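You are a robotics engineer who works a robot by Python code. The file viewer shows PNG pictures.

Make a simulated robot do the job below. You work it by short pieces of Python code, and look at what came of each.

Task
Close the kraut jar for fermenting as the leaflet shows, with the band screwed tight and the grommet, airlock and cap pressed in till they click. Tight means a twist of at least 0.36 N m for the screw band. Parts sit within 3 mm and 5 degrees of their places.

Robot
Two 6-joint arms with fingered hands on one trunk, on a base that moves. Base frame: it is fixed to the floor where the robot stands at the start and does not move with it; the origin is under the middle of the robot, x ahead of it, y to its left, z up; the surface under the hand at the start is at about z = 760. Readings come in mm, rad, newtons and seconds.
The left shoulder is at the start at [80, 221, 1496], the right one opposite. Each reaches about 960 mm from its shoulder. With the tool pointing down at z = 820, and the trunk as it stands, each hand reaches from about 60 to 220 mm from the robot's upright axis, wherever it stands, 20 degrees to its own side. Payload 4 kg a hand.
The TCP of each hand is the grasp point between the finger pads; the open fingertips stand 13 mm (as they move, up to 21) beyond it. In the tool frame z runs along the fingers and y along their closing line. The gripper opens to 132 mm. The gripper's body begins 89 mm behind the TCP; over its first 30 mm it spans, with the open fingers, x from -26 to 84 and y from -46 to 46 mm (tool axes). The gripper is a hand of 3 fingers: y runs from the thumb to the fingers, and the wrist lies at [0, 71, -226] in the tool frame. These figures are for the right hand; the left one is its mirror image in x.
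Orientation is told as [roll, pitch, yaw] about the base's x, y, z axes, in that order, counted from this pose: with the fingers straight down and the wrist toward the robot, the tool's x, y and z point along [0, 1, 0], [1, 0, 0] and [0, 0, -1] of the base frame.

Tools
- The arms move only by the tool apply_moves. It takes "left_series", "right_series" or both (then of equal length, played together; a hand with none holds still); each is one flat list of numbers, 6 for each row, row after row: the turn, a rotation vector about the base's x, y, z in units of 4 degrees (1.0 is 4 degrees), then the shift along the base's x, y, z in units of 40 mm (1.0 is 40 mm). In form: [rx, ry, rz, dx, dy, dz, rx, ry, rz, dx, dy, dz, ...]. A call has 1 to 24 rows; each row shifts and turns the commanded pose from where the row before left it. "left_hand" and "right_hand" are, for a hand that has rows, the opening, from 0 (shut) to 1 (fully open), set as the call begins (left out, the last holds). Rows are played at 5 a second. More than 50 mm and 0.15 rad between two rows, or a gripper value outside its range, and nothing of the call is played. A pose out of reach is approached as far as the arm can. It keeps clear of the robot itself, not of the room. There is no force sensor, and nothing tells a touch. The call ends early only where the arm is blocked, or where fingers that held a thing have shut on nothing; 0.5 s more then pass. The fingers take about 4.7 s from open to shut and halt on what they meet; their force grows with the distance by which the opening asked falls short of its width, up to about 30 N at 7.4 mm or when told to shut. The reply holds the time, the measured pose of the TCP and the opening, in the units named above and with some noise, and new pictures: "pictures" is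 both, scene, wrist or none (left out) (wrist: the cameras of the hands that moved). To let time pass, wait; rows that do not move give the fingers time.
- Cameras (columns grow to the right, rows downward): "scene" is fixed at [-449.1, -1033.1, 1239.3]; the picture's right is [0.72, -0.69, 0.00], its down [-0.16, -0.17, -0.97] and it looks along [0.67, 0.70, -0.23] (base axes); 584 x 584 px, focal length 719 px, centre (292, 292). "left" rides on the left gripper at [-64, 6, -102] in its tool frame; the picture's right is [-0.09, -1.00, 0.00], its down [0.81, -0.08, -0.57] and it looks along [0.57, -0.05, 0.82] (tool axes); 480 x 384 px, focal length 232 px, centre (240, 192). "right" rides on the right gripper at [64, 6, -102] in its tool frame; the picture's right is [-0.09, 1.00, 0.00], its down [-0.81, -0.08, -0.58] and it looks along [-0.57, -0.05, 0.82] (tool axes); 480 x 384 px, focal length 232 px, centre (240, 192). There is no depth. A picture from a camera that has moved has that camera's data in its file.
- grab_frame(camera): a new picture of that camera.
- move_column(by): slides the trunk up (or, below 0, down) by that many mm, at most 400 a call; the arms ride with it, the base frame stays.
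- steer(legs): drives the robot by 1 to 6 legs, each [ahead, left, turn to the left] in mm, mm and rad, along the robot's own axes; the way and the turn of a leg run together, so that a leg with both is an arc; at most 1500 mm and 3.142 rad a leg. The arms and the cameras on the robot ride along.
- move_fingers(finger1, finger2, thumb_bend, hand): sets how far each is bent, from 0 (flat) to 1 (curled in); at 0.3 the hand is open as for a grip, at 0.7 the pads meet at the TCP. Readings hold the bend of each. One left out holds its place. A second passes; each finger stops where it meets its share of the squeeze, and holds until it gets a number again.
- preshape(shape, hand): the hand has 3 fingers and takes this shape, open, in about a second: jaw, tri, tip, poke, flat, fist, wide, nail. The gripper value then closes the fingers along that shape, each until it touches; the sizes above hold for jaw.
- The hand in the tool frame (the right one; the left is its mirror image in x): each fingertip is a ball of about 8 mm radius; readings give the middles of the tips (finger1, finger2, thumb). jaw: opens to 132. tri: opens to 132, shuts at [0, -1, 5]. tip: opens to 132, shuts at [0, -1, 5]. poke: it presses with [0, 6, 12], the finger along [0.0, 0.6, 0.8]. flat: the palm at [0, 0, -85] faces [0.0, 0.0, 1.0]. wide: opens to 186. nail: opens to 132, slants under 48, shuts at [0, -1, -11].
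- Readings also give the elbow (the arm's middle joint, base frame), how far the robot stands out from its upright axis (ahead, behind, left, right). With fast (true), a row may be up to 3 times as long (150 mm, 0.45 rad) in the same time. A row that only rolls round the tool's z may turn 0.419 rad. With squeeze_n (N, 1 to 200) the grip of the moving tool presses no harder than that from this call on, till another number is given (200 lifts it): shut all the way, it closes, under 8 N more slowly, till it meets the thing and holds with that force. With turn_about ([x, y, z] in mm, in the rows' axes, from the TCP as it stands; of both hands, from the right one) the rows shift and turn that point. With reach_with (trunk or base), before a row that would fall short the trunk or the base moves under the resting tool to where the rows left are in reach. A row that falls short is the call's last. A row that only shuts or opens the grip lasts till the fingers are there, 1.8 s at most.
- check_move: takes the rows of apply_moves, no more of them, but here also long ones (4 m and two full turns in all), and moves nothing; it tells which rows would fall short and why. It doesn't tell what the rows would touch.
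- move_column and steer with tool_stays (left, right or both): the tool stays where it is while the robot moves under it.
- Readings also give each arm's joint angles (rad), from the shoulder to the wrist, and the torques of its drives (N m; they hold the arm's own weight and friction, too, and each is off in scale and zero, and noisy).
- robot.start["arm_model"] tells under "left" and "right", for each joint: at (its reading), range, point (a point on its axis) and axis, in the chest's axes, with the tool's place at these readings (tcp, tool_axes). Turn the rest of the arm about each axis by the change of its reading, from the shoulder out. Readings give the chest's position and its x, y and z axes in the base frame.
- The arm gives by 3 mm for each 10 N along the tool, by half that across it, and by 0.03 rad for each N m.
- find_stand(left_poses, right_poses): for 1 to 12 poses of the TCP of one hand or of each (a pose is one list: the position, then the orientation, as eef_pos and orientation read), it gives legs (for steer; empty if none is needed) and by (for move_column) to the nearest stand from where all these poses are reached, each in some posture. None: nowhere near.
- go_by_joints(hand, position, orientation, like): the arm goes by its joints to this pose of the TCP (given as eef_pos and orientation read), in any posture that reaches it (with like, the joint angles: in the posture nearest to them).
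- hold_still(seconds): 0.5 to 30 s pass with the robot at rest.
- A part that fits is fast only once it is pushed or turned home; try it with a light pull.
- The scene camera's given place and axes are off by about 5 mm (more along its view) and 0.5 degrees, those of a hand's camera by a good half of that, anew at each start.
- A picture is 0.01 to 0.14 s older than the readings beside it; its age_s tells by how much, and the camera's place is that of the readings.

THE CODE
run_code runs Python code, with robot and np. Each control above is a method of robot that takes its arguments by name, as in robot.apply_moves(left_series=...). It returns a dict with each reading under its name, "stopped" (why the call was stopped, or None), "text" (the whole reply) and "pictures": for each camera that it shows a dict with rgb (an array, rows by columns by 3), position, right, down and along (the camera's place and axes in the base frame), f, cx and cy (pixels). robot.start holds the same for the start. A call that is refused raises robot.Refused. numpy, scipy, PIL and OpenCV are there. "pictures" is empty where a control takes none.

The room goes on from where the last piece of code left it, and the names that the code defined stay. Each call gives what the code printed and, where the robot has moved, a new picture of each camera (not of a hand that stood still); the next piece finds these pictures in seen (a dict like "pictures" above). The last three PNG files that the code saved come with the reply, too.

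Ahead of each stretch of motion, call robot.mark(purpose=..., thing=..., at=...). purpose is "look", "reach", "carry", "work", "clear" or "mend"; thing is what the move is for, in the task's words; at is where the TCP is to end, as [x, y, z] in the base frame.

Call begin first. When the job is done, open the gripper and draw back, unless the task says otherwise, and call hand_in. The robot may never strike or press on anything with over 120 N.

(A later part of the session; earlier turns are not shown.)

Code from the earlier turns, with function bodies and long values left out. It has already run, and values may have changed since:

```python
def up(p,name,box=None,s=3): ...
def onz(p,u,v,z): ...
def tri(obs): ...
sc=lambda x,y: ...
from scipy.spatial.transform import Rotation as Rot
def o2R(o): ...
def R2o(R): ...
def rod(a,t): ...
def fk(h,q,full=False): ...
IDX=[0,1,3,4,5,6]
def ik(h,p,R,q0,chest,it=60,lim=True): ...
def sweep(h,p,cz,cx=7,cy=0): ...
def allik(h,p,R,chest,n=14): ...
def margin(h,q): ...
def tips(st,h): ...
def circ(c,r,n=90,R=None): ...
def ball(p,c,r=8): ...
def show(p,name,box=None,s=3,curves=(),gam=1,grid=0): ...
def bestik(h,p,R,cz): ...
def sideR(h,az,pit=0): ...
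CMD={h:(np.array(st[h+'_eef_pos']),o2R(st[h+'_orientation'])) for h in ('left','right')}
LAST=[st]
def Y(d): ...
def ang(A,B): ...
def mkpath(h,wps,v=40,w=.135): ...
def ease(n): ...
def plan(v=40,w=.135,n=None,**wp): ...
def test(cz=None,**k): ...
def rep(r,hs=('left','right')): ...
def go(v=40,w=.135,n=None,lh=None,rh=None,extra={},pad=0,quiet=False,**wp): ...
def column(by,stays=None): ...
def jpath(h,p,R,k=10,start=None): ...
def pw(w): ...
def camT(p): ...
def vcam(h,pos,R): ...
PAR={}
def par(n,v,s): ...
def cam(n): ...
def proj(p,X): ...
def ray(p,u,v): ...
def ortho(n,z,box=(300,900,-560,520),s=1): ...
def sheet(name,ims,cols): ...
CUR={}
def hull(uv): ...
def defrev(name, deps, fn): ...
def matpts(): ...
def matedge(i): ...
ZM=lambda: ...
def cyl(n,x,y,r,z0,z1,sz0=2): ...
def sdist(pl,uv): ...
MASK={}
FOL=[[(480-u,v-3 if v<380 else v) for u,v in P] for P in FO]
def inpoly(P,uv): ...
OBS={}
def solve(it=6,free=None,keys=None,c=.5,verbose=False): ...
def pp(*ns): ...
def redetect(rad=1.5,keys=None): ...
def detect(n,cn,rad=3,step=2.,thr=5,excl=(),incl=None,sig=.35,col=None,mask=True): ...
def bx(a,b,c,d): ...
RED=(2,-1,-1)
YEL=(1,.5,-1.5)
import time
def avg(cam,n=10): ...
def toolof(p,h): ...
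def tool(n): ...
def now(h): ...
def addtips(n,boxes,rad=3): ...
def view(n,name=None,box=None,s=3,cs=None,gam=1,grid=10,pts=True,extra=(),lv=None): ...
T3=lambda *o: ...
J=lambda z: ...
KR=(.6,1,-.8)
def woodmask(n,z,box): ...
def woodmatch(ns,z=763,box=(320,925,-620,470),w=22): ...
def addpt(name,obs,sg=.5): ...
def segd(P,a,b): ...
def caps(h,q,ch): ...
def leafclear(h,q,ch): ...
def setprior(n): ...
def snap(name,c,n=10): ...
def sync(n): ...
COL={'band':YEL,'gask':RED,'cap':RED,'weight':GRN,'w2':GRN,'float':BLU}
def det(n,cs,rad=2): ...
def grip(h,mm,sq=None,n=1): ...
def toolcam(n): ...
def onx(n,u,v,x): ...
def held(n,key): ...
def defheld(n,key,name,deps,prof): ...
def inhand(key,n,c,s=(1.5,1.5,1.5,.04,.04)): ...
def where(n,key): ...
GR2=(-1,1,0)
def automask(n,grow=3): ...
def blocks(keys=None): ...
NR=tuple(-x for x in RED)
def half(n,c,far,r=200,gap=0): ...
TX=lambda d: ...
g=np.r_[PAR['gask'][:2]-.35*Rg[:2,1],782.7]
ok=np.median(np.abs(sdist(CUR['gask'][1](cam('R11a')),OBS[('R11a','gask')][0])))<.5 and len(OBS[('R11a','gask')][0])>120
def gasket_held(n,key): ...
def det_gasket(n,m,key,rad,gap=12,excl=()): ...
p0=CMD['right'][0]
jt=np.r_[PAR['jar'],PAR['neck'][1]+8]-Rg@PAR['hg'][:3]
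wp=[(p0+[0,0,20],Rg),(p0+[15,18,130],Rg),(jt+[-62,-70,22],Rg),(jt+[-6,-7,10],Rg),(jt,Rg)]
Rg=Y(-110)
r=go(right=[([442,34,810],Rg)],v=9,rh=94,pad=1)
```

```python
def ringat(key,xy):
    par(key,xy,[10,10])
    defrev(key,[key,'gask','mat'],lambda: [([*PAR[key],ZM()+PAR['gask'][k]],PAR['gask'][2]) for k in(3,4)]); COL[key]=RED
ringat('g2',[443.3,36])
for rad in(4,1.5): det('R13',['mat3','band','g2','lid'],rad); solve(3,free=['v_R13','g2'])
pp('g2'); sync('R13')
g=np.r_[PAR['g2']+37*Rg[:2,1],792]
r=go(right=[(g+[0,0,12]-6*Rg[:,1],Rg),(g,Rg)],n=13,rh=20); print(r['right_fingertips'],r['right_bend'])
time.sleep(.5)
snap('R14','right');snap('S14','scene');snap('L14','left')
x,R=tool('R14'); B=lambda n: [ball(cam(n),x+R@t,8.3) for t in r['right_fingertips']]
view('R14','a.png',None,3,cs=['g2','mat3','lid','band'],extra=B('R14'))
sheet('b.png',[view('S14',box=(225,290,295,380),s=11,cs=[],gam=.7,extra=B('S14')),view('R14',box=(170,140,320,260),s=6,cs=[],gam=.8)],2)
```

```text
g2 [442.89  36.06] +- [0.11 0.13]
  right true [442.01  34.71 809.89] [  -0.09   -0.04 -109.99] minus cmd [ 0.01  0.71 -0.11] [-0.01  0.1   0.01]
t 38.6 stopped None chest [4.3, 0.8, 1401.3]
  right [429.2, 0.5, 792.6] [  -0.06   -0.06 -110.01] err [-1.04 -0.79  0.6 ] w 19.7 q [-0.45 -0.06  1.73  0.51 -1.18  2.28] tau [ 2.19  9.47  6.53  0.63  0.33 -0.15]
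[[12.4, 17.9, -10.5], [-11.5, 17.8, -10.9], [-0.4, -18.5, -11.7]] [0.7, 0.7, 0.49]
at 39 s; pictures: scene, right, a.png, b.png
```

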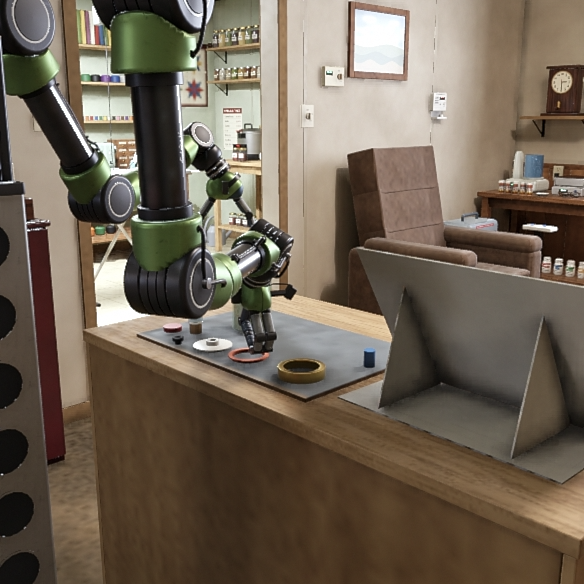

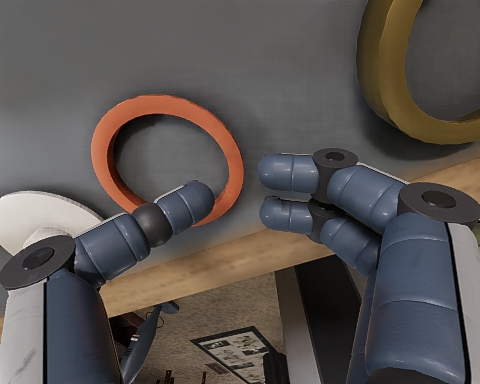

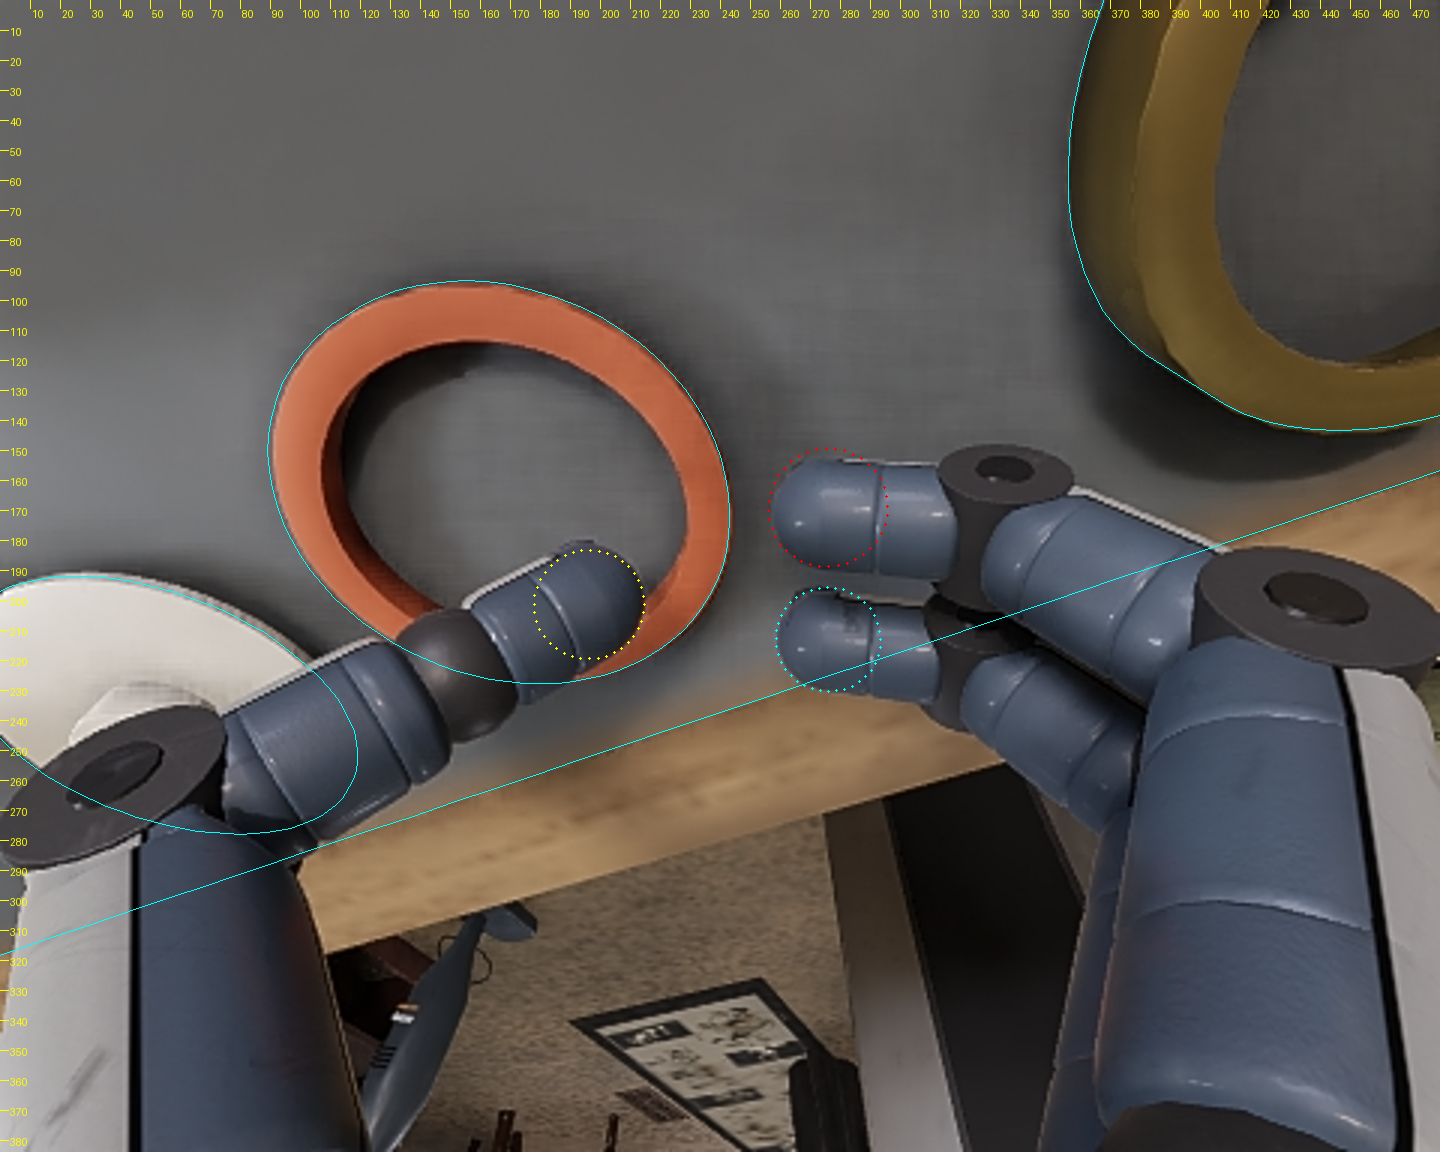

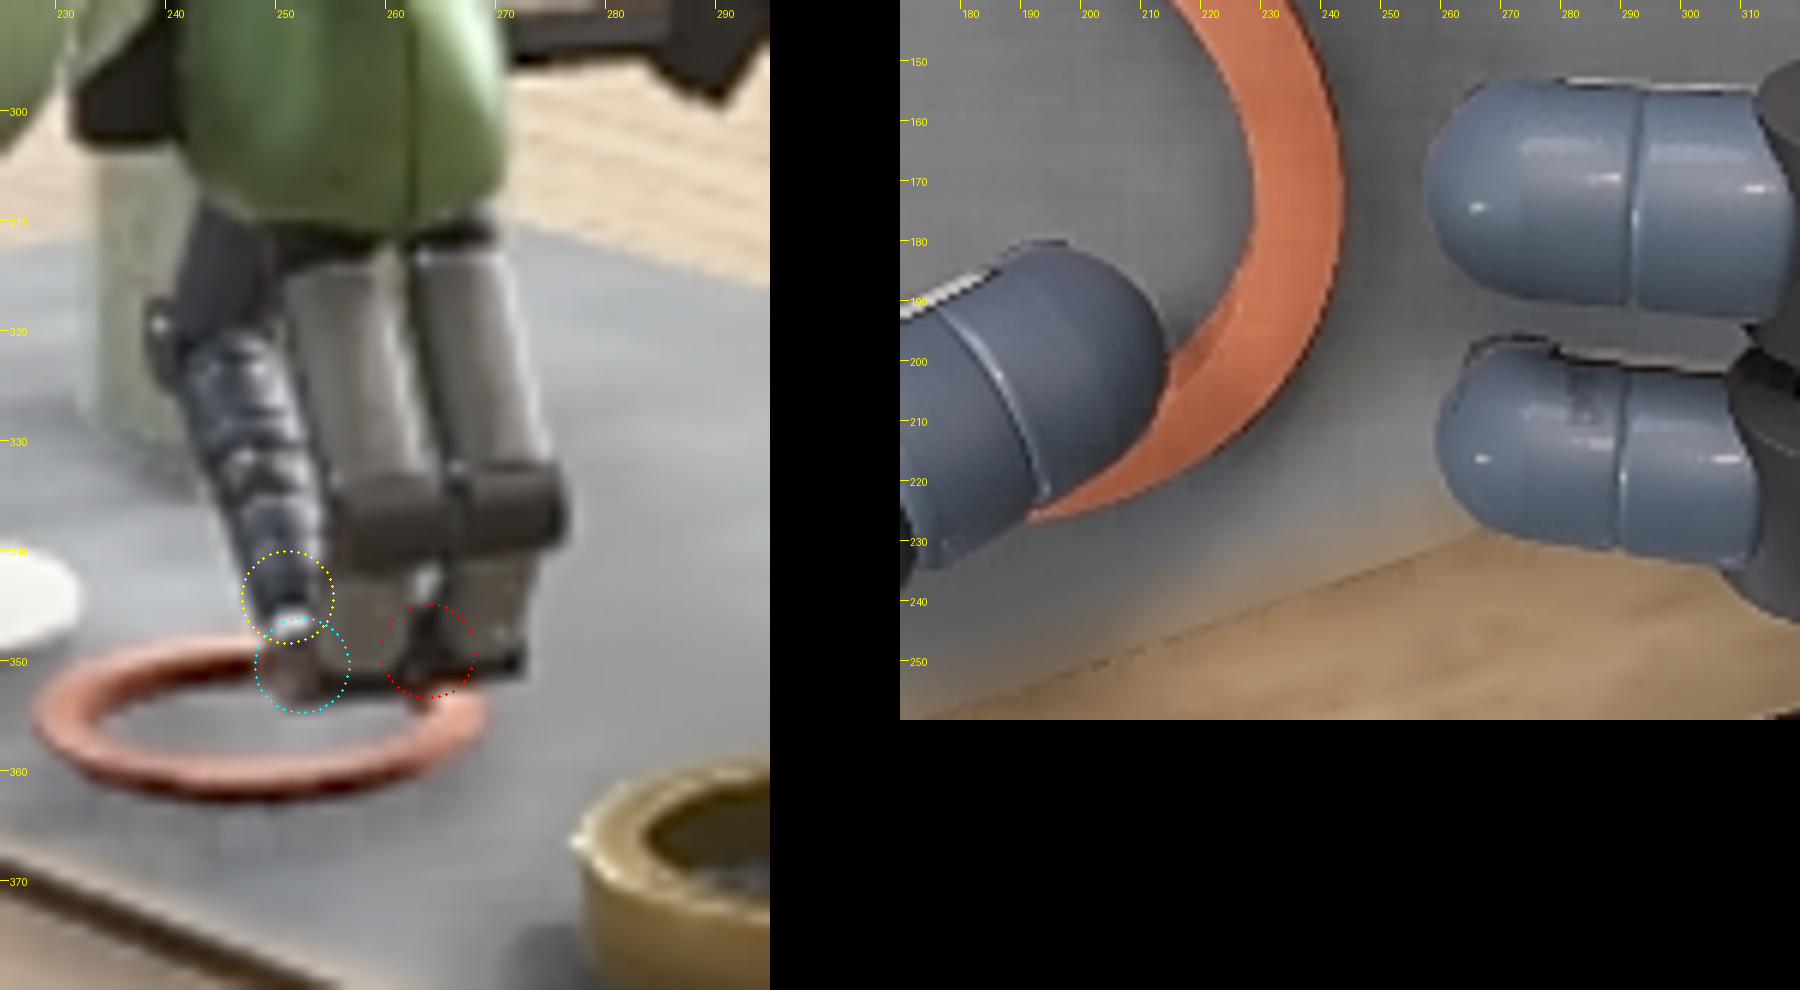

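```python
def force(h,r,ref):
    q=r[h+'_joint angles']; x,R,pts,axs=fk(h,q,True)
    Jv=np.array([np.cross(axs[i],x-pts[i])/1000 for i in IDX]); dt=(np.array(r[h+'_joint torques'])-np.array(ref[h+'_joint torques']))[IDX]
    w=1/np.array([.6,.6,.2,.05,.05,.04]); F=-np.linalg.solve((Jv.T*w**2)@Jv+np.eye(3)/100,(Jv.T*w**2)@dt)
    print('  force on hand about',F,'dtau',dt); return F
FN=[[(0,384),(0,250),(70,228),(130,203),(190,174),(220,190),(216,222),(170,255),(108,290),(130,384)],[(350,384),(362,280),(305,240),(252,230),(252,150),(340,142),(480,190),(480,384)]]
MASK['R14']=FN
for rad in(3,1.5): det('R14',['mat3','band','g2','lid'],rad); solve(3,free=['v_R14','v_R13','g2'])
pp('g2'); sync('R14'); ref=LAST[0]
g=np.r_[PAR['g2']+36.7*Rg[:2,1],766.5]
r=go(right=[(g+[0,0,10],Rg),(g,Rg)],v=7); print(r['right_fingertips'],r['right_bend']); force('right',r,ref)
snap('R15','right'); MASK['R15']=FN
for rad in(3,1.5): det('R15',['mat3','band','g2','lid'],rad); solve(3,free=['v_R15'])
print(tool('R15')[0])
view('R15','a.png',(50,80,400,300),4)
```

```text
g2 [442.83  36.15] +- [0.08 0.1 ]
  right true [429.75   0.94 792.46] [  -0.09    0.13 -109.88] minus cmd [-0.49 -0.35  0.46] [0.15 0.05 0.12]
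t 39.9 stopped None chest [3.1, 0.7, 1401.2]
  right [429.8, 0.4, 766.9] [  -0.06    0.   -110.01] err [-0.48 -1.27  0.4 ] w 20.0 q [-0.44 -0.06  1.65  0.53 -1.11  2.24] tau [ 2.71  9.01  5.34  0.4   0.23 -0.24]
[[12.4, 17.9, -10.5], [-11.5, 17.8, -10.9], [0.5, -18.3, -12.0]] [0.7, 0.7, 0.49]
  force on hand about [-0.41  0.3   3.01] dtau [ 0.52 -0.46 -1.19 -0.23 -0.1  -0.09]
[430.6    1.21 767.3 ]
at 40 s; pictures: scene, right, a.png
```

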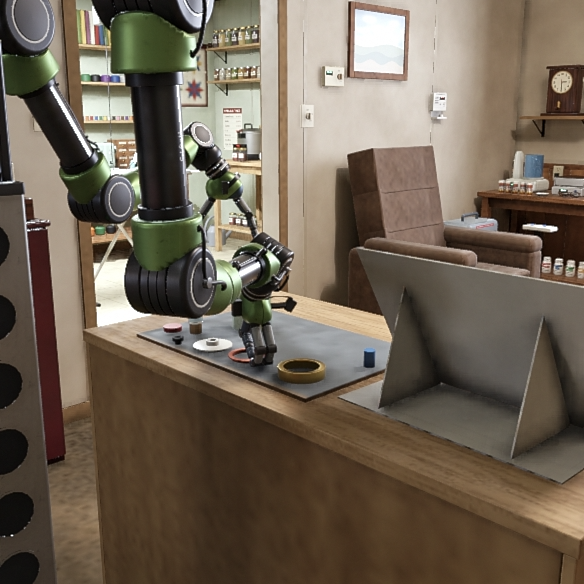

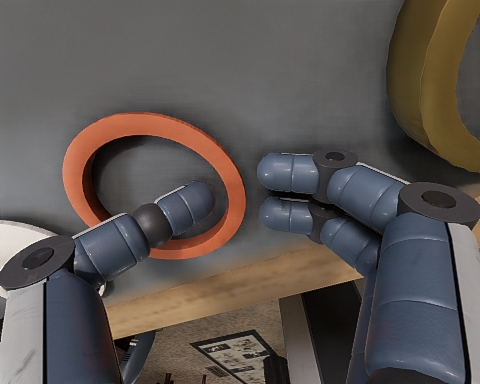

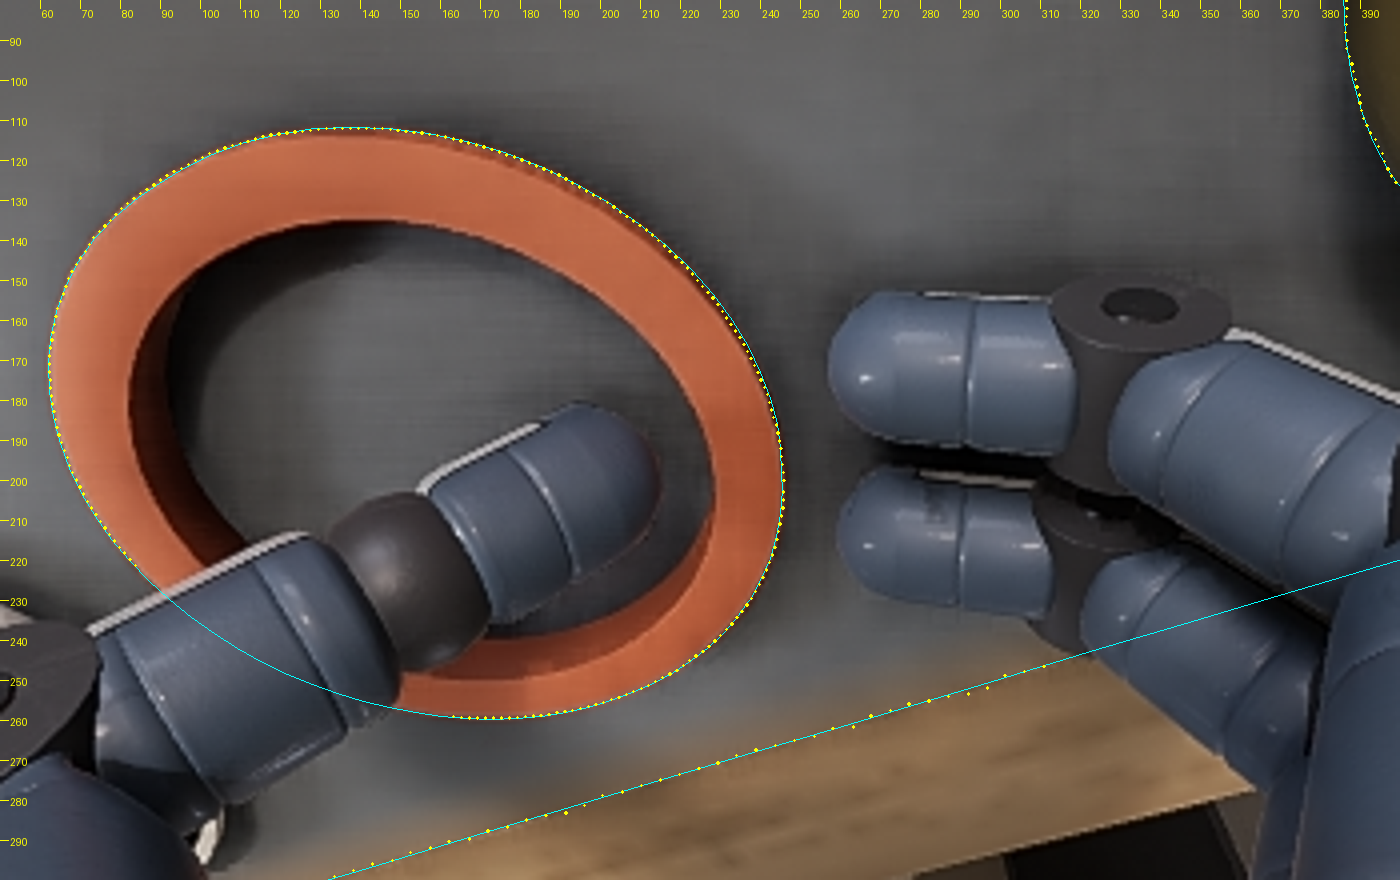

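```python
r=go(right=[(CMD['right'][0]-[0,0,.8],Rg)],n=1,rh=0,extra=dict(squeeze_n=5),pad=5); print(r['right_fingertips']); force('right',r,ref)
time.sleep(.7)
FN2=[[(0,384),(0,250),(75,224),(140,199),(203,172),(232,188),(230,222),(180,255),(115,290),(133,384)],[(345,384),(355,280),(295,240),(238,232),(236,150),(330,142),(480,190),(480,384)]]
def fitg(n,key,c0):
    MASK[n]=FN2; det(n,['mat3','band','lid'],3); solve(3,free=['v_'+n])
    if np.size(c0)==3: inhand(key,n,c0,(3,3,3,.1,.1))
    else: par(key,c0,(3,3,3,.1,.1))
    gasket_held(n,key)
    for rad in(6,3,1.5): det_gasket(n,n,key,rad); solve(4,free=[key])
    print(tool(n)[0]); return where(n,key)
snap('R16','right'); fitg('R16','hg16',[*PAR['g2'],ZM()])
view('R16','a.png',(50,80,400,300),4)
r=go(right=[(CMD['right'][0]+[0,0,9],Rg)],n=2); print(r['right_fingertips']); force('right',r,ref)
snap('R17','right');snap('S17','scene'); fitg('R17','hg17',PAR['hg16'])
view('R17','b.png',(50,80,400,300),4)
view('S17','c.png',box=(215,310,295,380),s=12,cs=['hgR17'],gam=.7)
```

```text
t 42.1 stopped None chest [3.2, 0.8, 1401.1]
  right [430.7, 1.1, 767.0] [   0.06    0.   -110.01] err [ 0.42 -0.57  1.3 ] w 3.9 q [-0.44 -0.06  1.64  0.53 -1.11  2.24] tau [ 2.48  7.58  4.83  0.24 -0.06 -0.11]
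[[11.8, 9.3, -11.0], [-12.4, 8.6, -10.6], [0.5, -10.9, -13.2]]
  force on hand about [0.68 1.35 3.46] dtau [ 0.29 -1.89 -1.7  -0.39 -0.39  0.04]
hg16 [ -1.36 -35.63  -2.46  -0.    -0.  ]
[431.97   2.21 767.47]
  part [443.83  37.94 770.91] tilt [ 0.15 -0.75] in hand [ -1.03 -37.65  -3.31] [ 0.45 -0.54] sd [0.13 0.16 0.21 0.   0.  ]
t 43.0 stopped None chest [3.4, 0.6, 1401.1]
  right [429.0, 1.2, 774.6] [  -0.06   -0.06 -109.95] err [-1.28 -0.47 -0.1 ] w 3.1 q [-0.45 -0.06  1.67  0.52 -1.13  2.25] tau [ 2.15 10.02  6.94  0.57  0.17 -0.04]
[[11.8, 9.3, -11.0], [-12.4, 8.6, -10.6], [0.5, -10.9, -13.2]]
  force on hand about [ 0.91  1.06 -1.95] dtau [-0.04  0.55  0.41 -0.06 -0.16  0.11]
[430.44   1.82 775.14]
  part [443.74  38.7  775.55] tilt [ 1.3  -2.63] in hand [ -0.04 -39.21  -0.35] [ 1.94 -2.15] sd [0.14 0.17 0.29 0.   0.01]
at 43 s; pictures: scene, right, a.png, b.png, c.png
```

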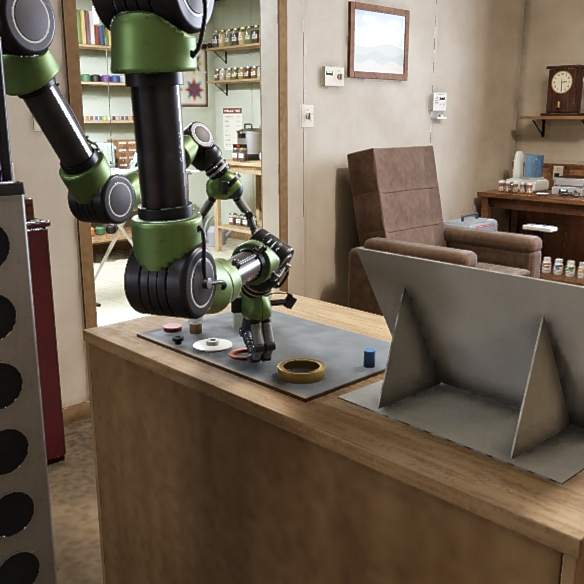

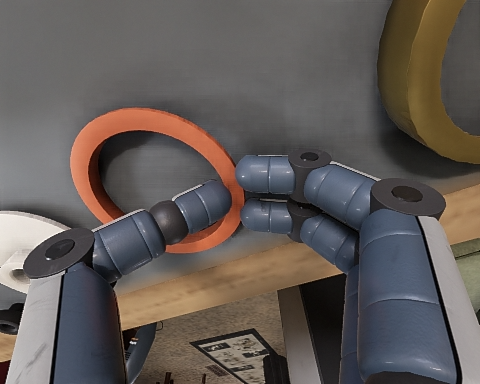

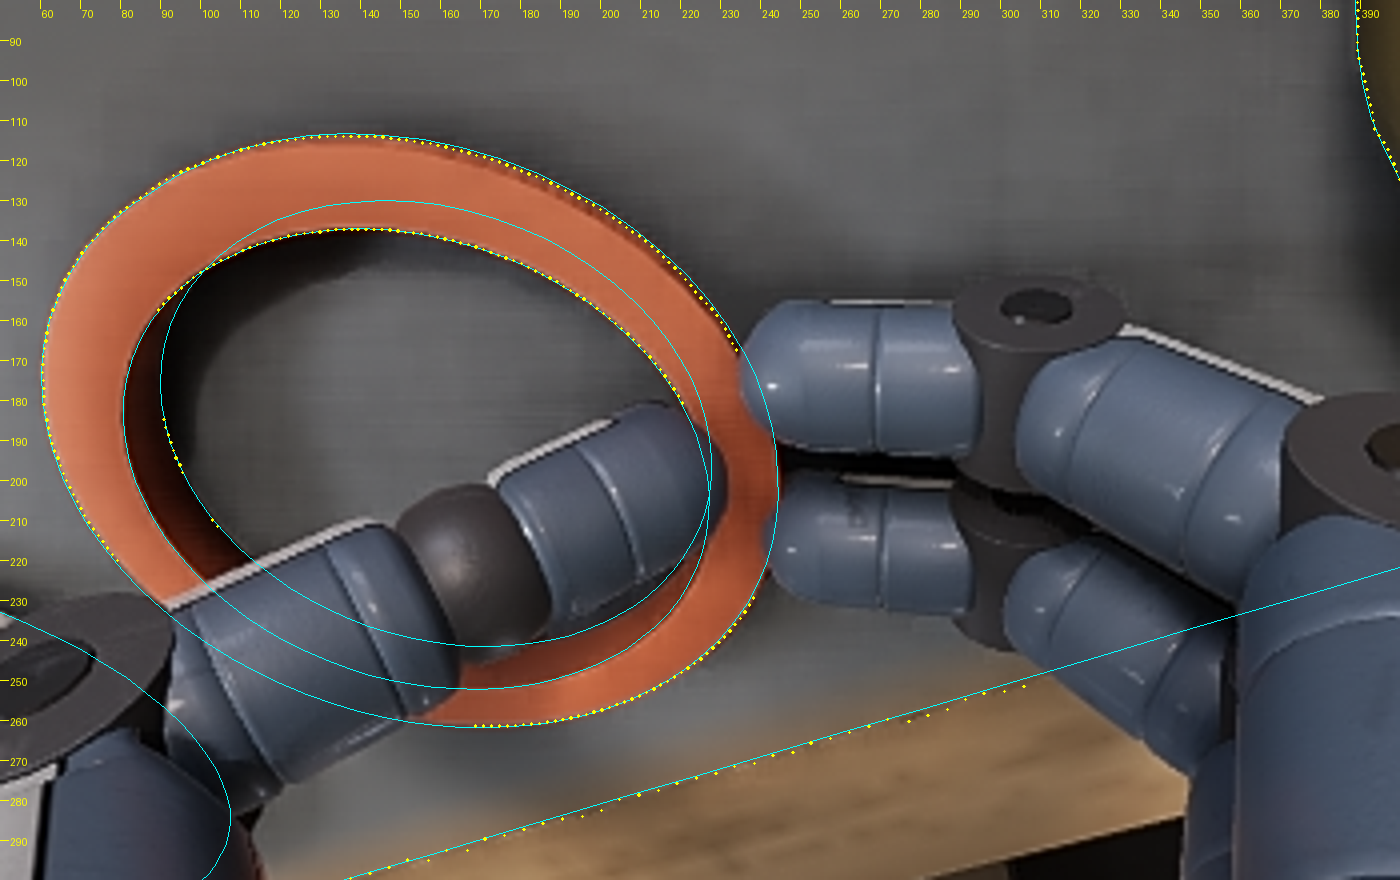

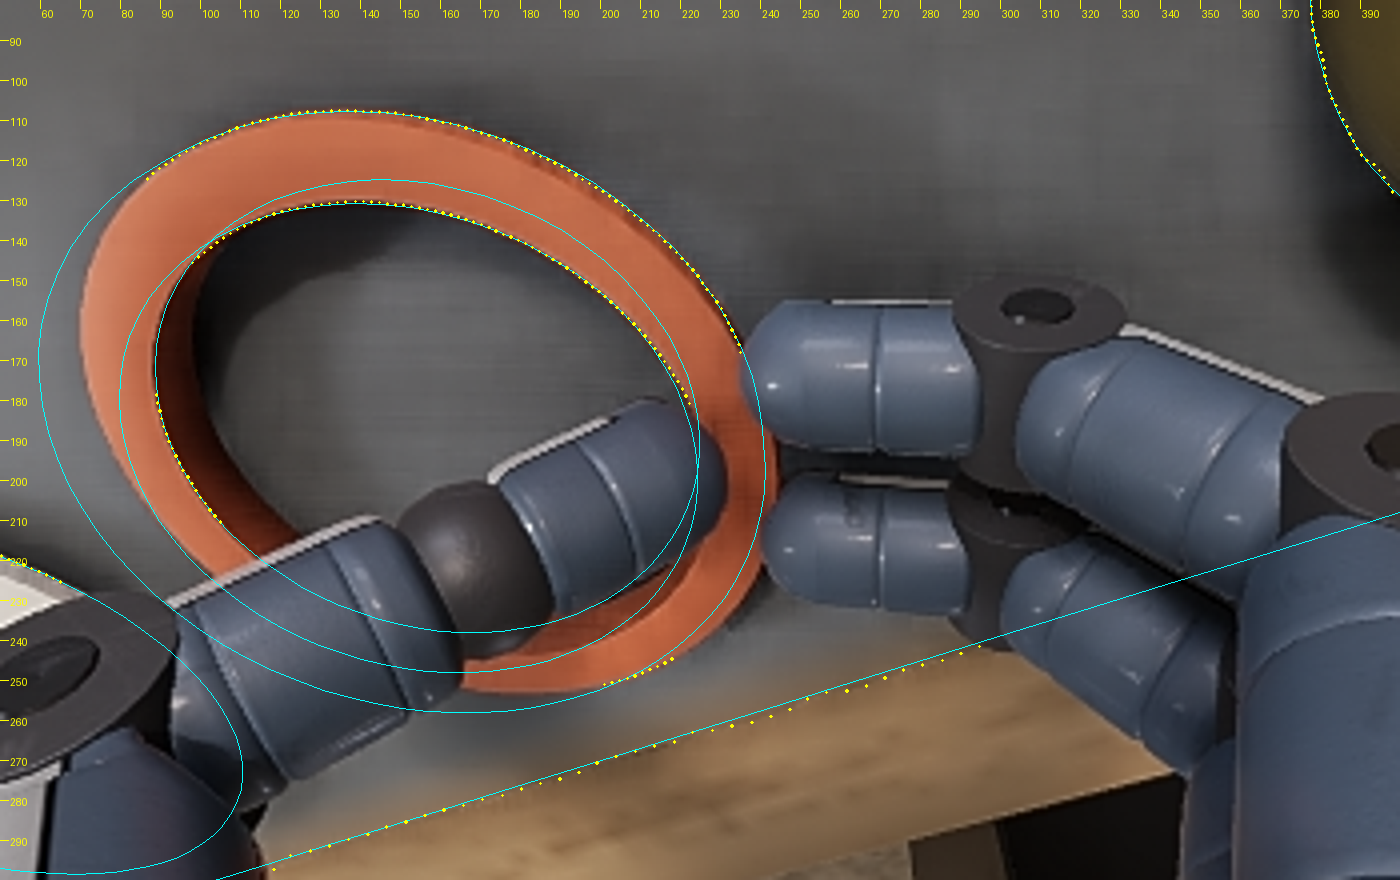

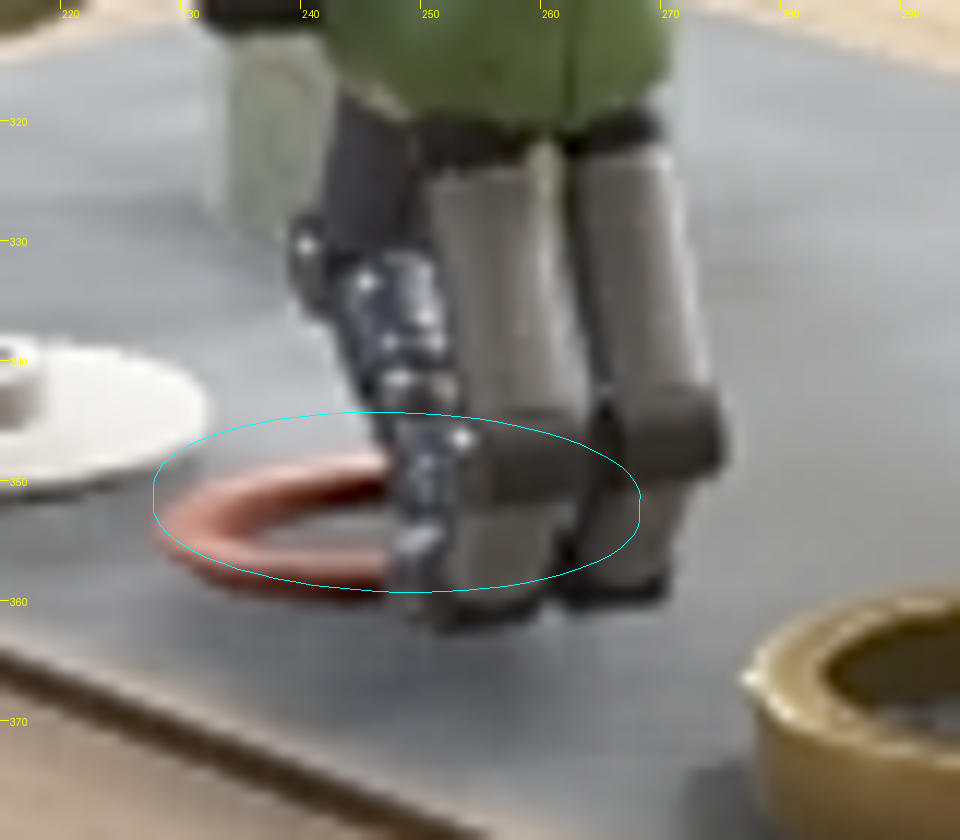

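```python
snap('R18','right'); c,Rp=fitg('R18','hg18',[-1,-37,1.2,np.radians(6.5),0])
x,R=tool('R18')
for t in LAST[0]['right_fingertips']:
    v=Rp.T@(x+R@t-c); print('tip in ring frame r,z',np.hypot(*v[:2]),v[2])
c,Rp=held('R16','hg16');x,R=tool('R16')
for t in LAST[0]['right_fingertips']:
    v=Rp.T@(x+R@t-c); print('before: tip in ring frame r,z',np.hypot(*v[:2]),v[2])
par('bin',[35.5,19.5],[3,2]); defrev('bin',['band','bin','mat'],lambda: [([*PAR['band'][:2],ZM()+PAR['bin'][1]],PAR['bin'][0])])
par('boss',[13,17.5,7],[3,3,2])
defrev('boss',['lid','boss','mat'],lambda: [([*PAR['lid'][:2],ZM()+z],PAR['boss'][0]) for z in(PAR['boss'][1],PAR['lid'][4])])
defrev('bosst',['lid','boss','mat'],lambda: [([*PAR['lid'][:2],ZM()+PAR['boss'][1]],PAR['boss'][0])])
defrev('hole',['lid','boss','mat'],lambda: [([*PAR['lid'][:2],ZM()+PAR['boss'][1]],PAR['boss'][2])])
NY=tuple(-x for x in YEL)
for rad in(4,2):
    for n in('R0','R2','R3','R4','R5','R7','R9','R10','R13','R14'): detect(n,'bin',rad,col=NY,thr=3,incl=[half(n,[*PAR['band'][:2],789],0,r=400,gap=1)])
    solve(3,free=['bin'])
pp('bin')
view('R18','a.png',(50,80,400,300),4)
sheet('b.png',[view('R12',box=(85,140,200,230),s=7,cs=['lid','boss','bosst','hole']),view('R12',box=(85,140,200,230),s=7,cs=[]),view('S0',box=(188,328,238,358),s=16,cs=['lid','boss','bosst','hole']),view('R13',box=(90,190,160,250),s=10,cs=['lid','boss','bosst','hole'])],2)
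sheet('c.png',[view('R4',box=(190,290,285,355),s=8,cs=['bin','band'],gam=.7),view('R12',box=(365,0,480,120),s=6,cs=['bin','band'],gam=.7)],2)
```

```text
[430.45   1.82 775.15]
  part [443.75  39.02 774.97] tilt [ 0.92 -2.95] in hand [ -0.15 -39.5    0.24] [ 2.37 -1.91] sd [0.14 0.17 0.3  0.   0.01]
tip in ring frame r,z 49.64759332075265 13.63863460872748
tip in ring frame r,z 49.26977383237173 12.402356100895313
tip in ring frame r,z 28.023147170947453 14.624312483265586
before: tip in ring frame r,z 48.58639271517119 8.178260729716833
before: tip in ring frame r,z 47.583922738757735 7.544012795584762
before: tip in ring frame r,z 26.70551084272583 10.11322144147819
bin [34.57 19.23] +- [0.05 0.08]
at 43 s; pictures: a.png, b.png, c.png
```

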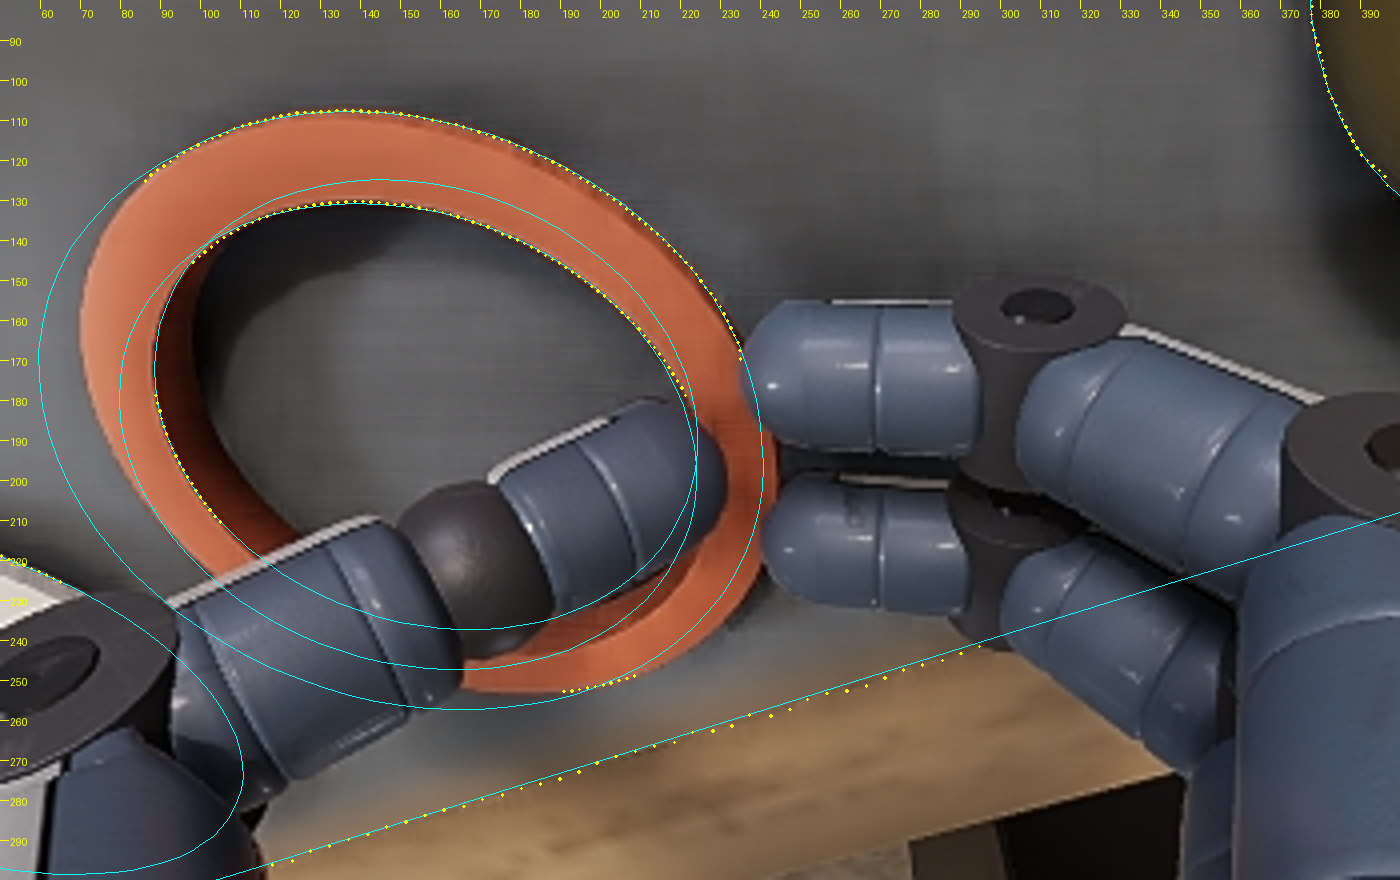

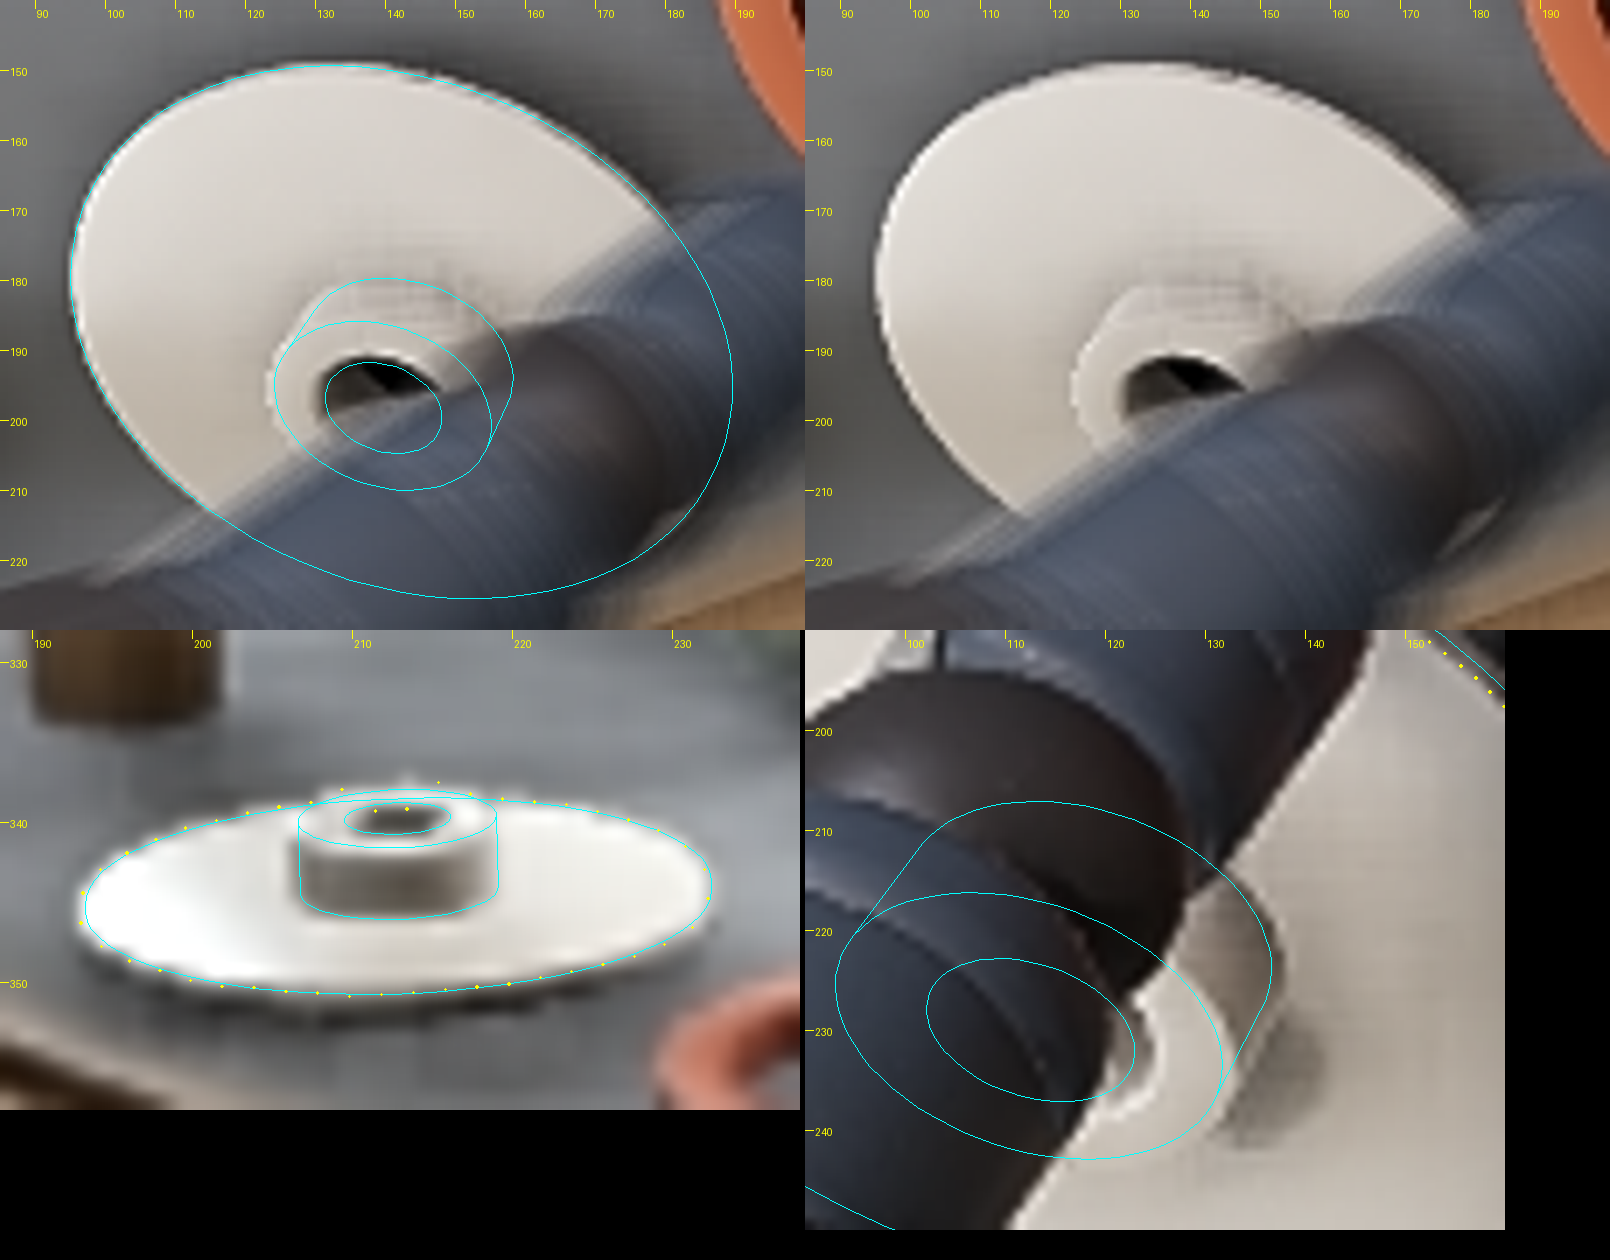

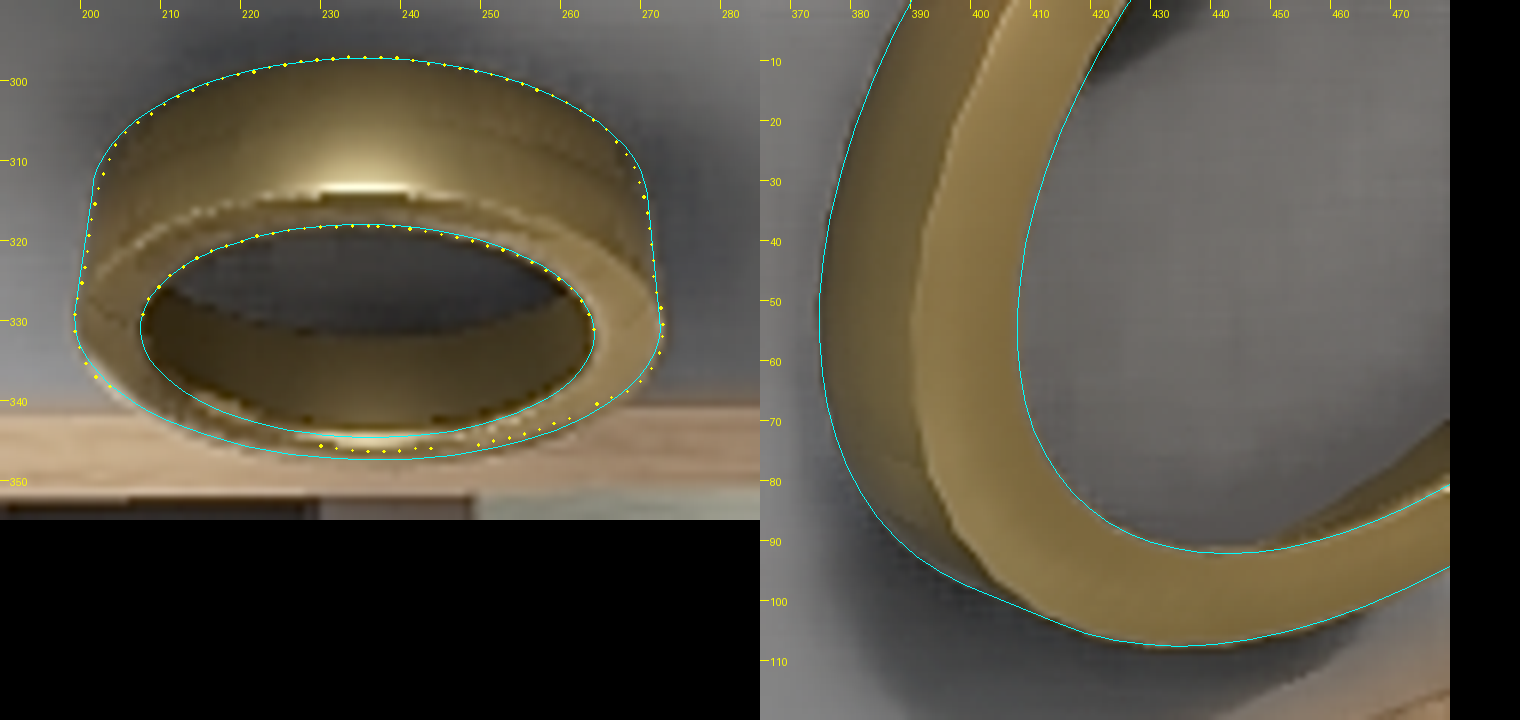

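```python
for k in [k for k in OBS if k[0] in('R17',)]: del OBS[k]
c,Rp=fitg('R18','hg18',[-1,-37,1.2,np.radians(-6.5),0])
x,R=tool('R18')
for t in LAST[0]['right_fingertips']:
    v=Rp.T@(x+R@t-c); print('tip in ring frame r,z',np.hypot(*v[:2]),v[2])
view('R18','a.png',(50,80,400,300),4)
bc=PAR['band'][:2]
for cz in(1400,):
  for yw in(-70,-80,-90,-100,-110,-120,-130,-140,-150):
    R=Y(yw); o=[]
    for p in (np.r_[bc-30*R[:2,1],790],np.r_[bc+30*R[:2,1],788],np.r_[bc,800]):
        q=bestik('right',p,R,cz); o.append('-' if q is None else '%d/%.2f'%(leafclear('right',q,[5,0,cz]),margin('right',q)))
    print(yw,o)
for u in(-80,-90,-100,-110,-120,-130,-140,-150):
    ud=Y(u)[:,1]; Tl=Rot.from_rotvec(np.cross(ud,[0,0,1])*np.radians(17)).as_matrix(); p=np.r_[bc-68*ud[:2],792]; o=[]
    for yw in list(u+90+np.array([0,-15,-25,-35]))+list(u-90+np.array([0,15,25,35])):
        q=bestik('right',p,Tl@Y(yw),1400); o.append('%d:'%yw+('-' if q is None else '%d/%.2f'%(leafclear('right',q,[5,0,1400]),margin('right',q))))
    print('u',u,p,Tl[:,2],o)
```

```text
[430.46   1.82 775.16]
  part [443.32  36.3  774.31] tilt [1.68 4.77] in hand [  0.37 -36.8    0.91] [-5.15  0.01] sd [0.11 0.15 0.22 0.   0.  ]
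tip in ring frame r,z 48.35353777422598 7.71442076545562
tip in ring frame r,z 47.97957526467956 7.383241608285597
tip in ring frame r,z 27.06232750230243 11.722370267994135
-70 ['4/0.25', '-36/0.17', '-25/0.18']
-80 ['5/0.36', '-28/0.27', '-21/0.29']
-90 ['8/0.47', '-15/0.37', '-12/0.40']
-100 ['11/0.58', '1/0.49', '-2/0.51']
-110 ['15/0.69', '18/0.60', '7/0.62']
-120 ['20/0.77', '35/0.72', '17/0.73']
-130 ['24/0.59', '43/0.69', '27/0.63']
-140 ['28/0.39', '51/0.49', '36/0.42']
-150 ['33/0.17', '61/0.24', '43/0.19']
u -80 [434.66 -46.34 792.  ] [-0.05  0.29  0.96] ['10:-', '-5:-', '-15:-', '-25:-', '-170:138/0.37', '-155:135/0.05', '-145:-', '-135:137/0.13']
u -90 [446.47 -45.31 792.  ] [-0.    0.29  0.96] ['0:-', '-15:-', '-25:-', '-35:-', '-180:137/0.52', '-165:131/0.22', '-155:130/0.00', '-145:-']
u -100 [458.28 -46.34 792.  ] [0.05 0.29 0.96] ['-10:-', '-25:-', '-35:-', '-45:121/0.02', '-190:135/0.65', '-175:127/0.37', '-165:124/0.17', '-155:-']
u -110 [469.73 -49.41 792.  ] [0.1  0.27 0.96] ['-20:-', '-35:-', '-45:107/0.00', '-55:107/0.09', '-200:132/0.56', '-185:121/0.51', '-175:117/0.32', '-165:115/0.12']
u -120 [480.47 -54.42 792.  ] [0.15 0.25 0.96] ['-30:-', '-45:-', '-55:93/0.07', '-65:93/0.16', '-210:129/0.48', '-195:116/0.60', '-185:110/0.47', '-175:106/0.28']
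u -130 [490.18 -61.22 792.  ] [0.19 0.22 0.96] ['-40:-', '-55:77/0.06', '-65:78/0.14', '-75:78/0.23', '-220:124/0.40', '-205:110/0.53', '-195:102/0.60', '-185:97/0.42']
u -140 [498.56 -69.6  792.  ] [0.22 0.19 0.96] ['-50:60/0.01', '-65:63/0.13', '-75:62/0.22', '-85:63/0.30', '-230:119/0.33', '-215:103/0.46', '-205:94/0.54', '-195:87/0.56']
u -150 [505.36 -79.31 792.  ] [0.25 0.15 0.96] ['-60:45/0.07', '-75:46/0.20', '-85:47/0.29', '-95:49/0.37', '-240:112/0.25', '-225:97/0.39', '-215:86/0.47', '-205:78/0.55']
at 43 s; pictures: a.png
```

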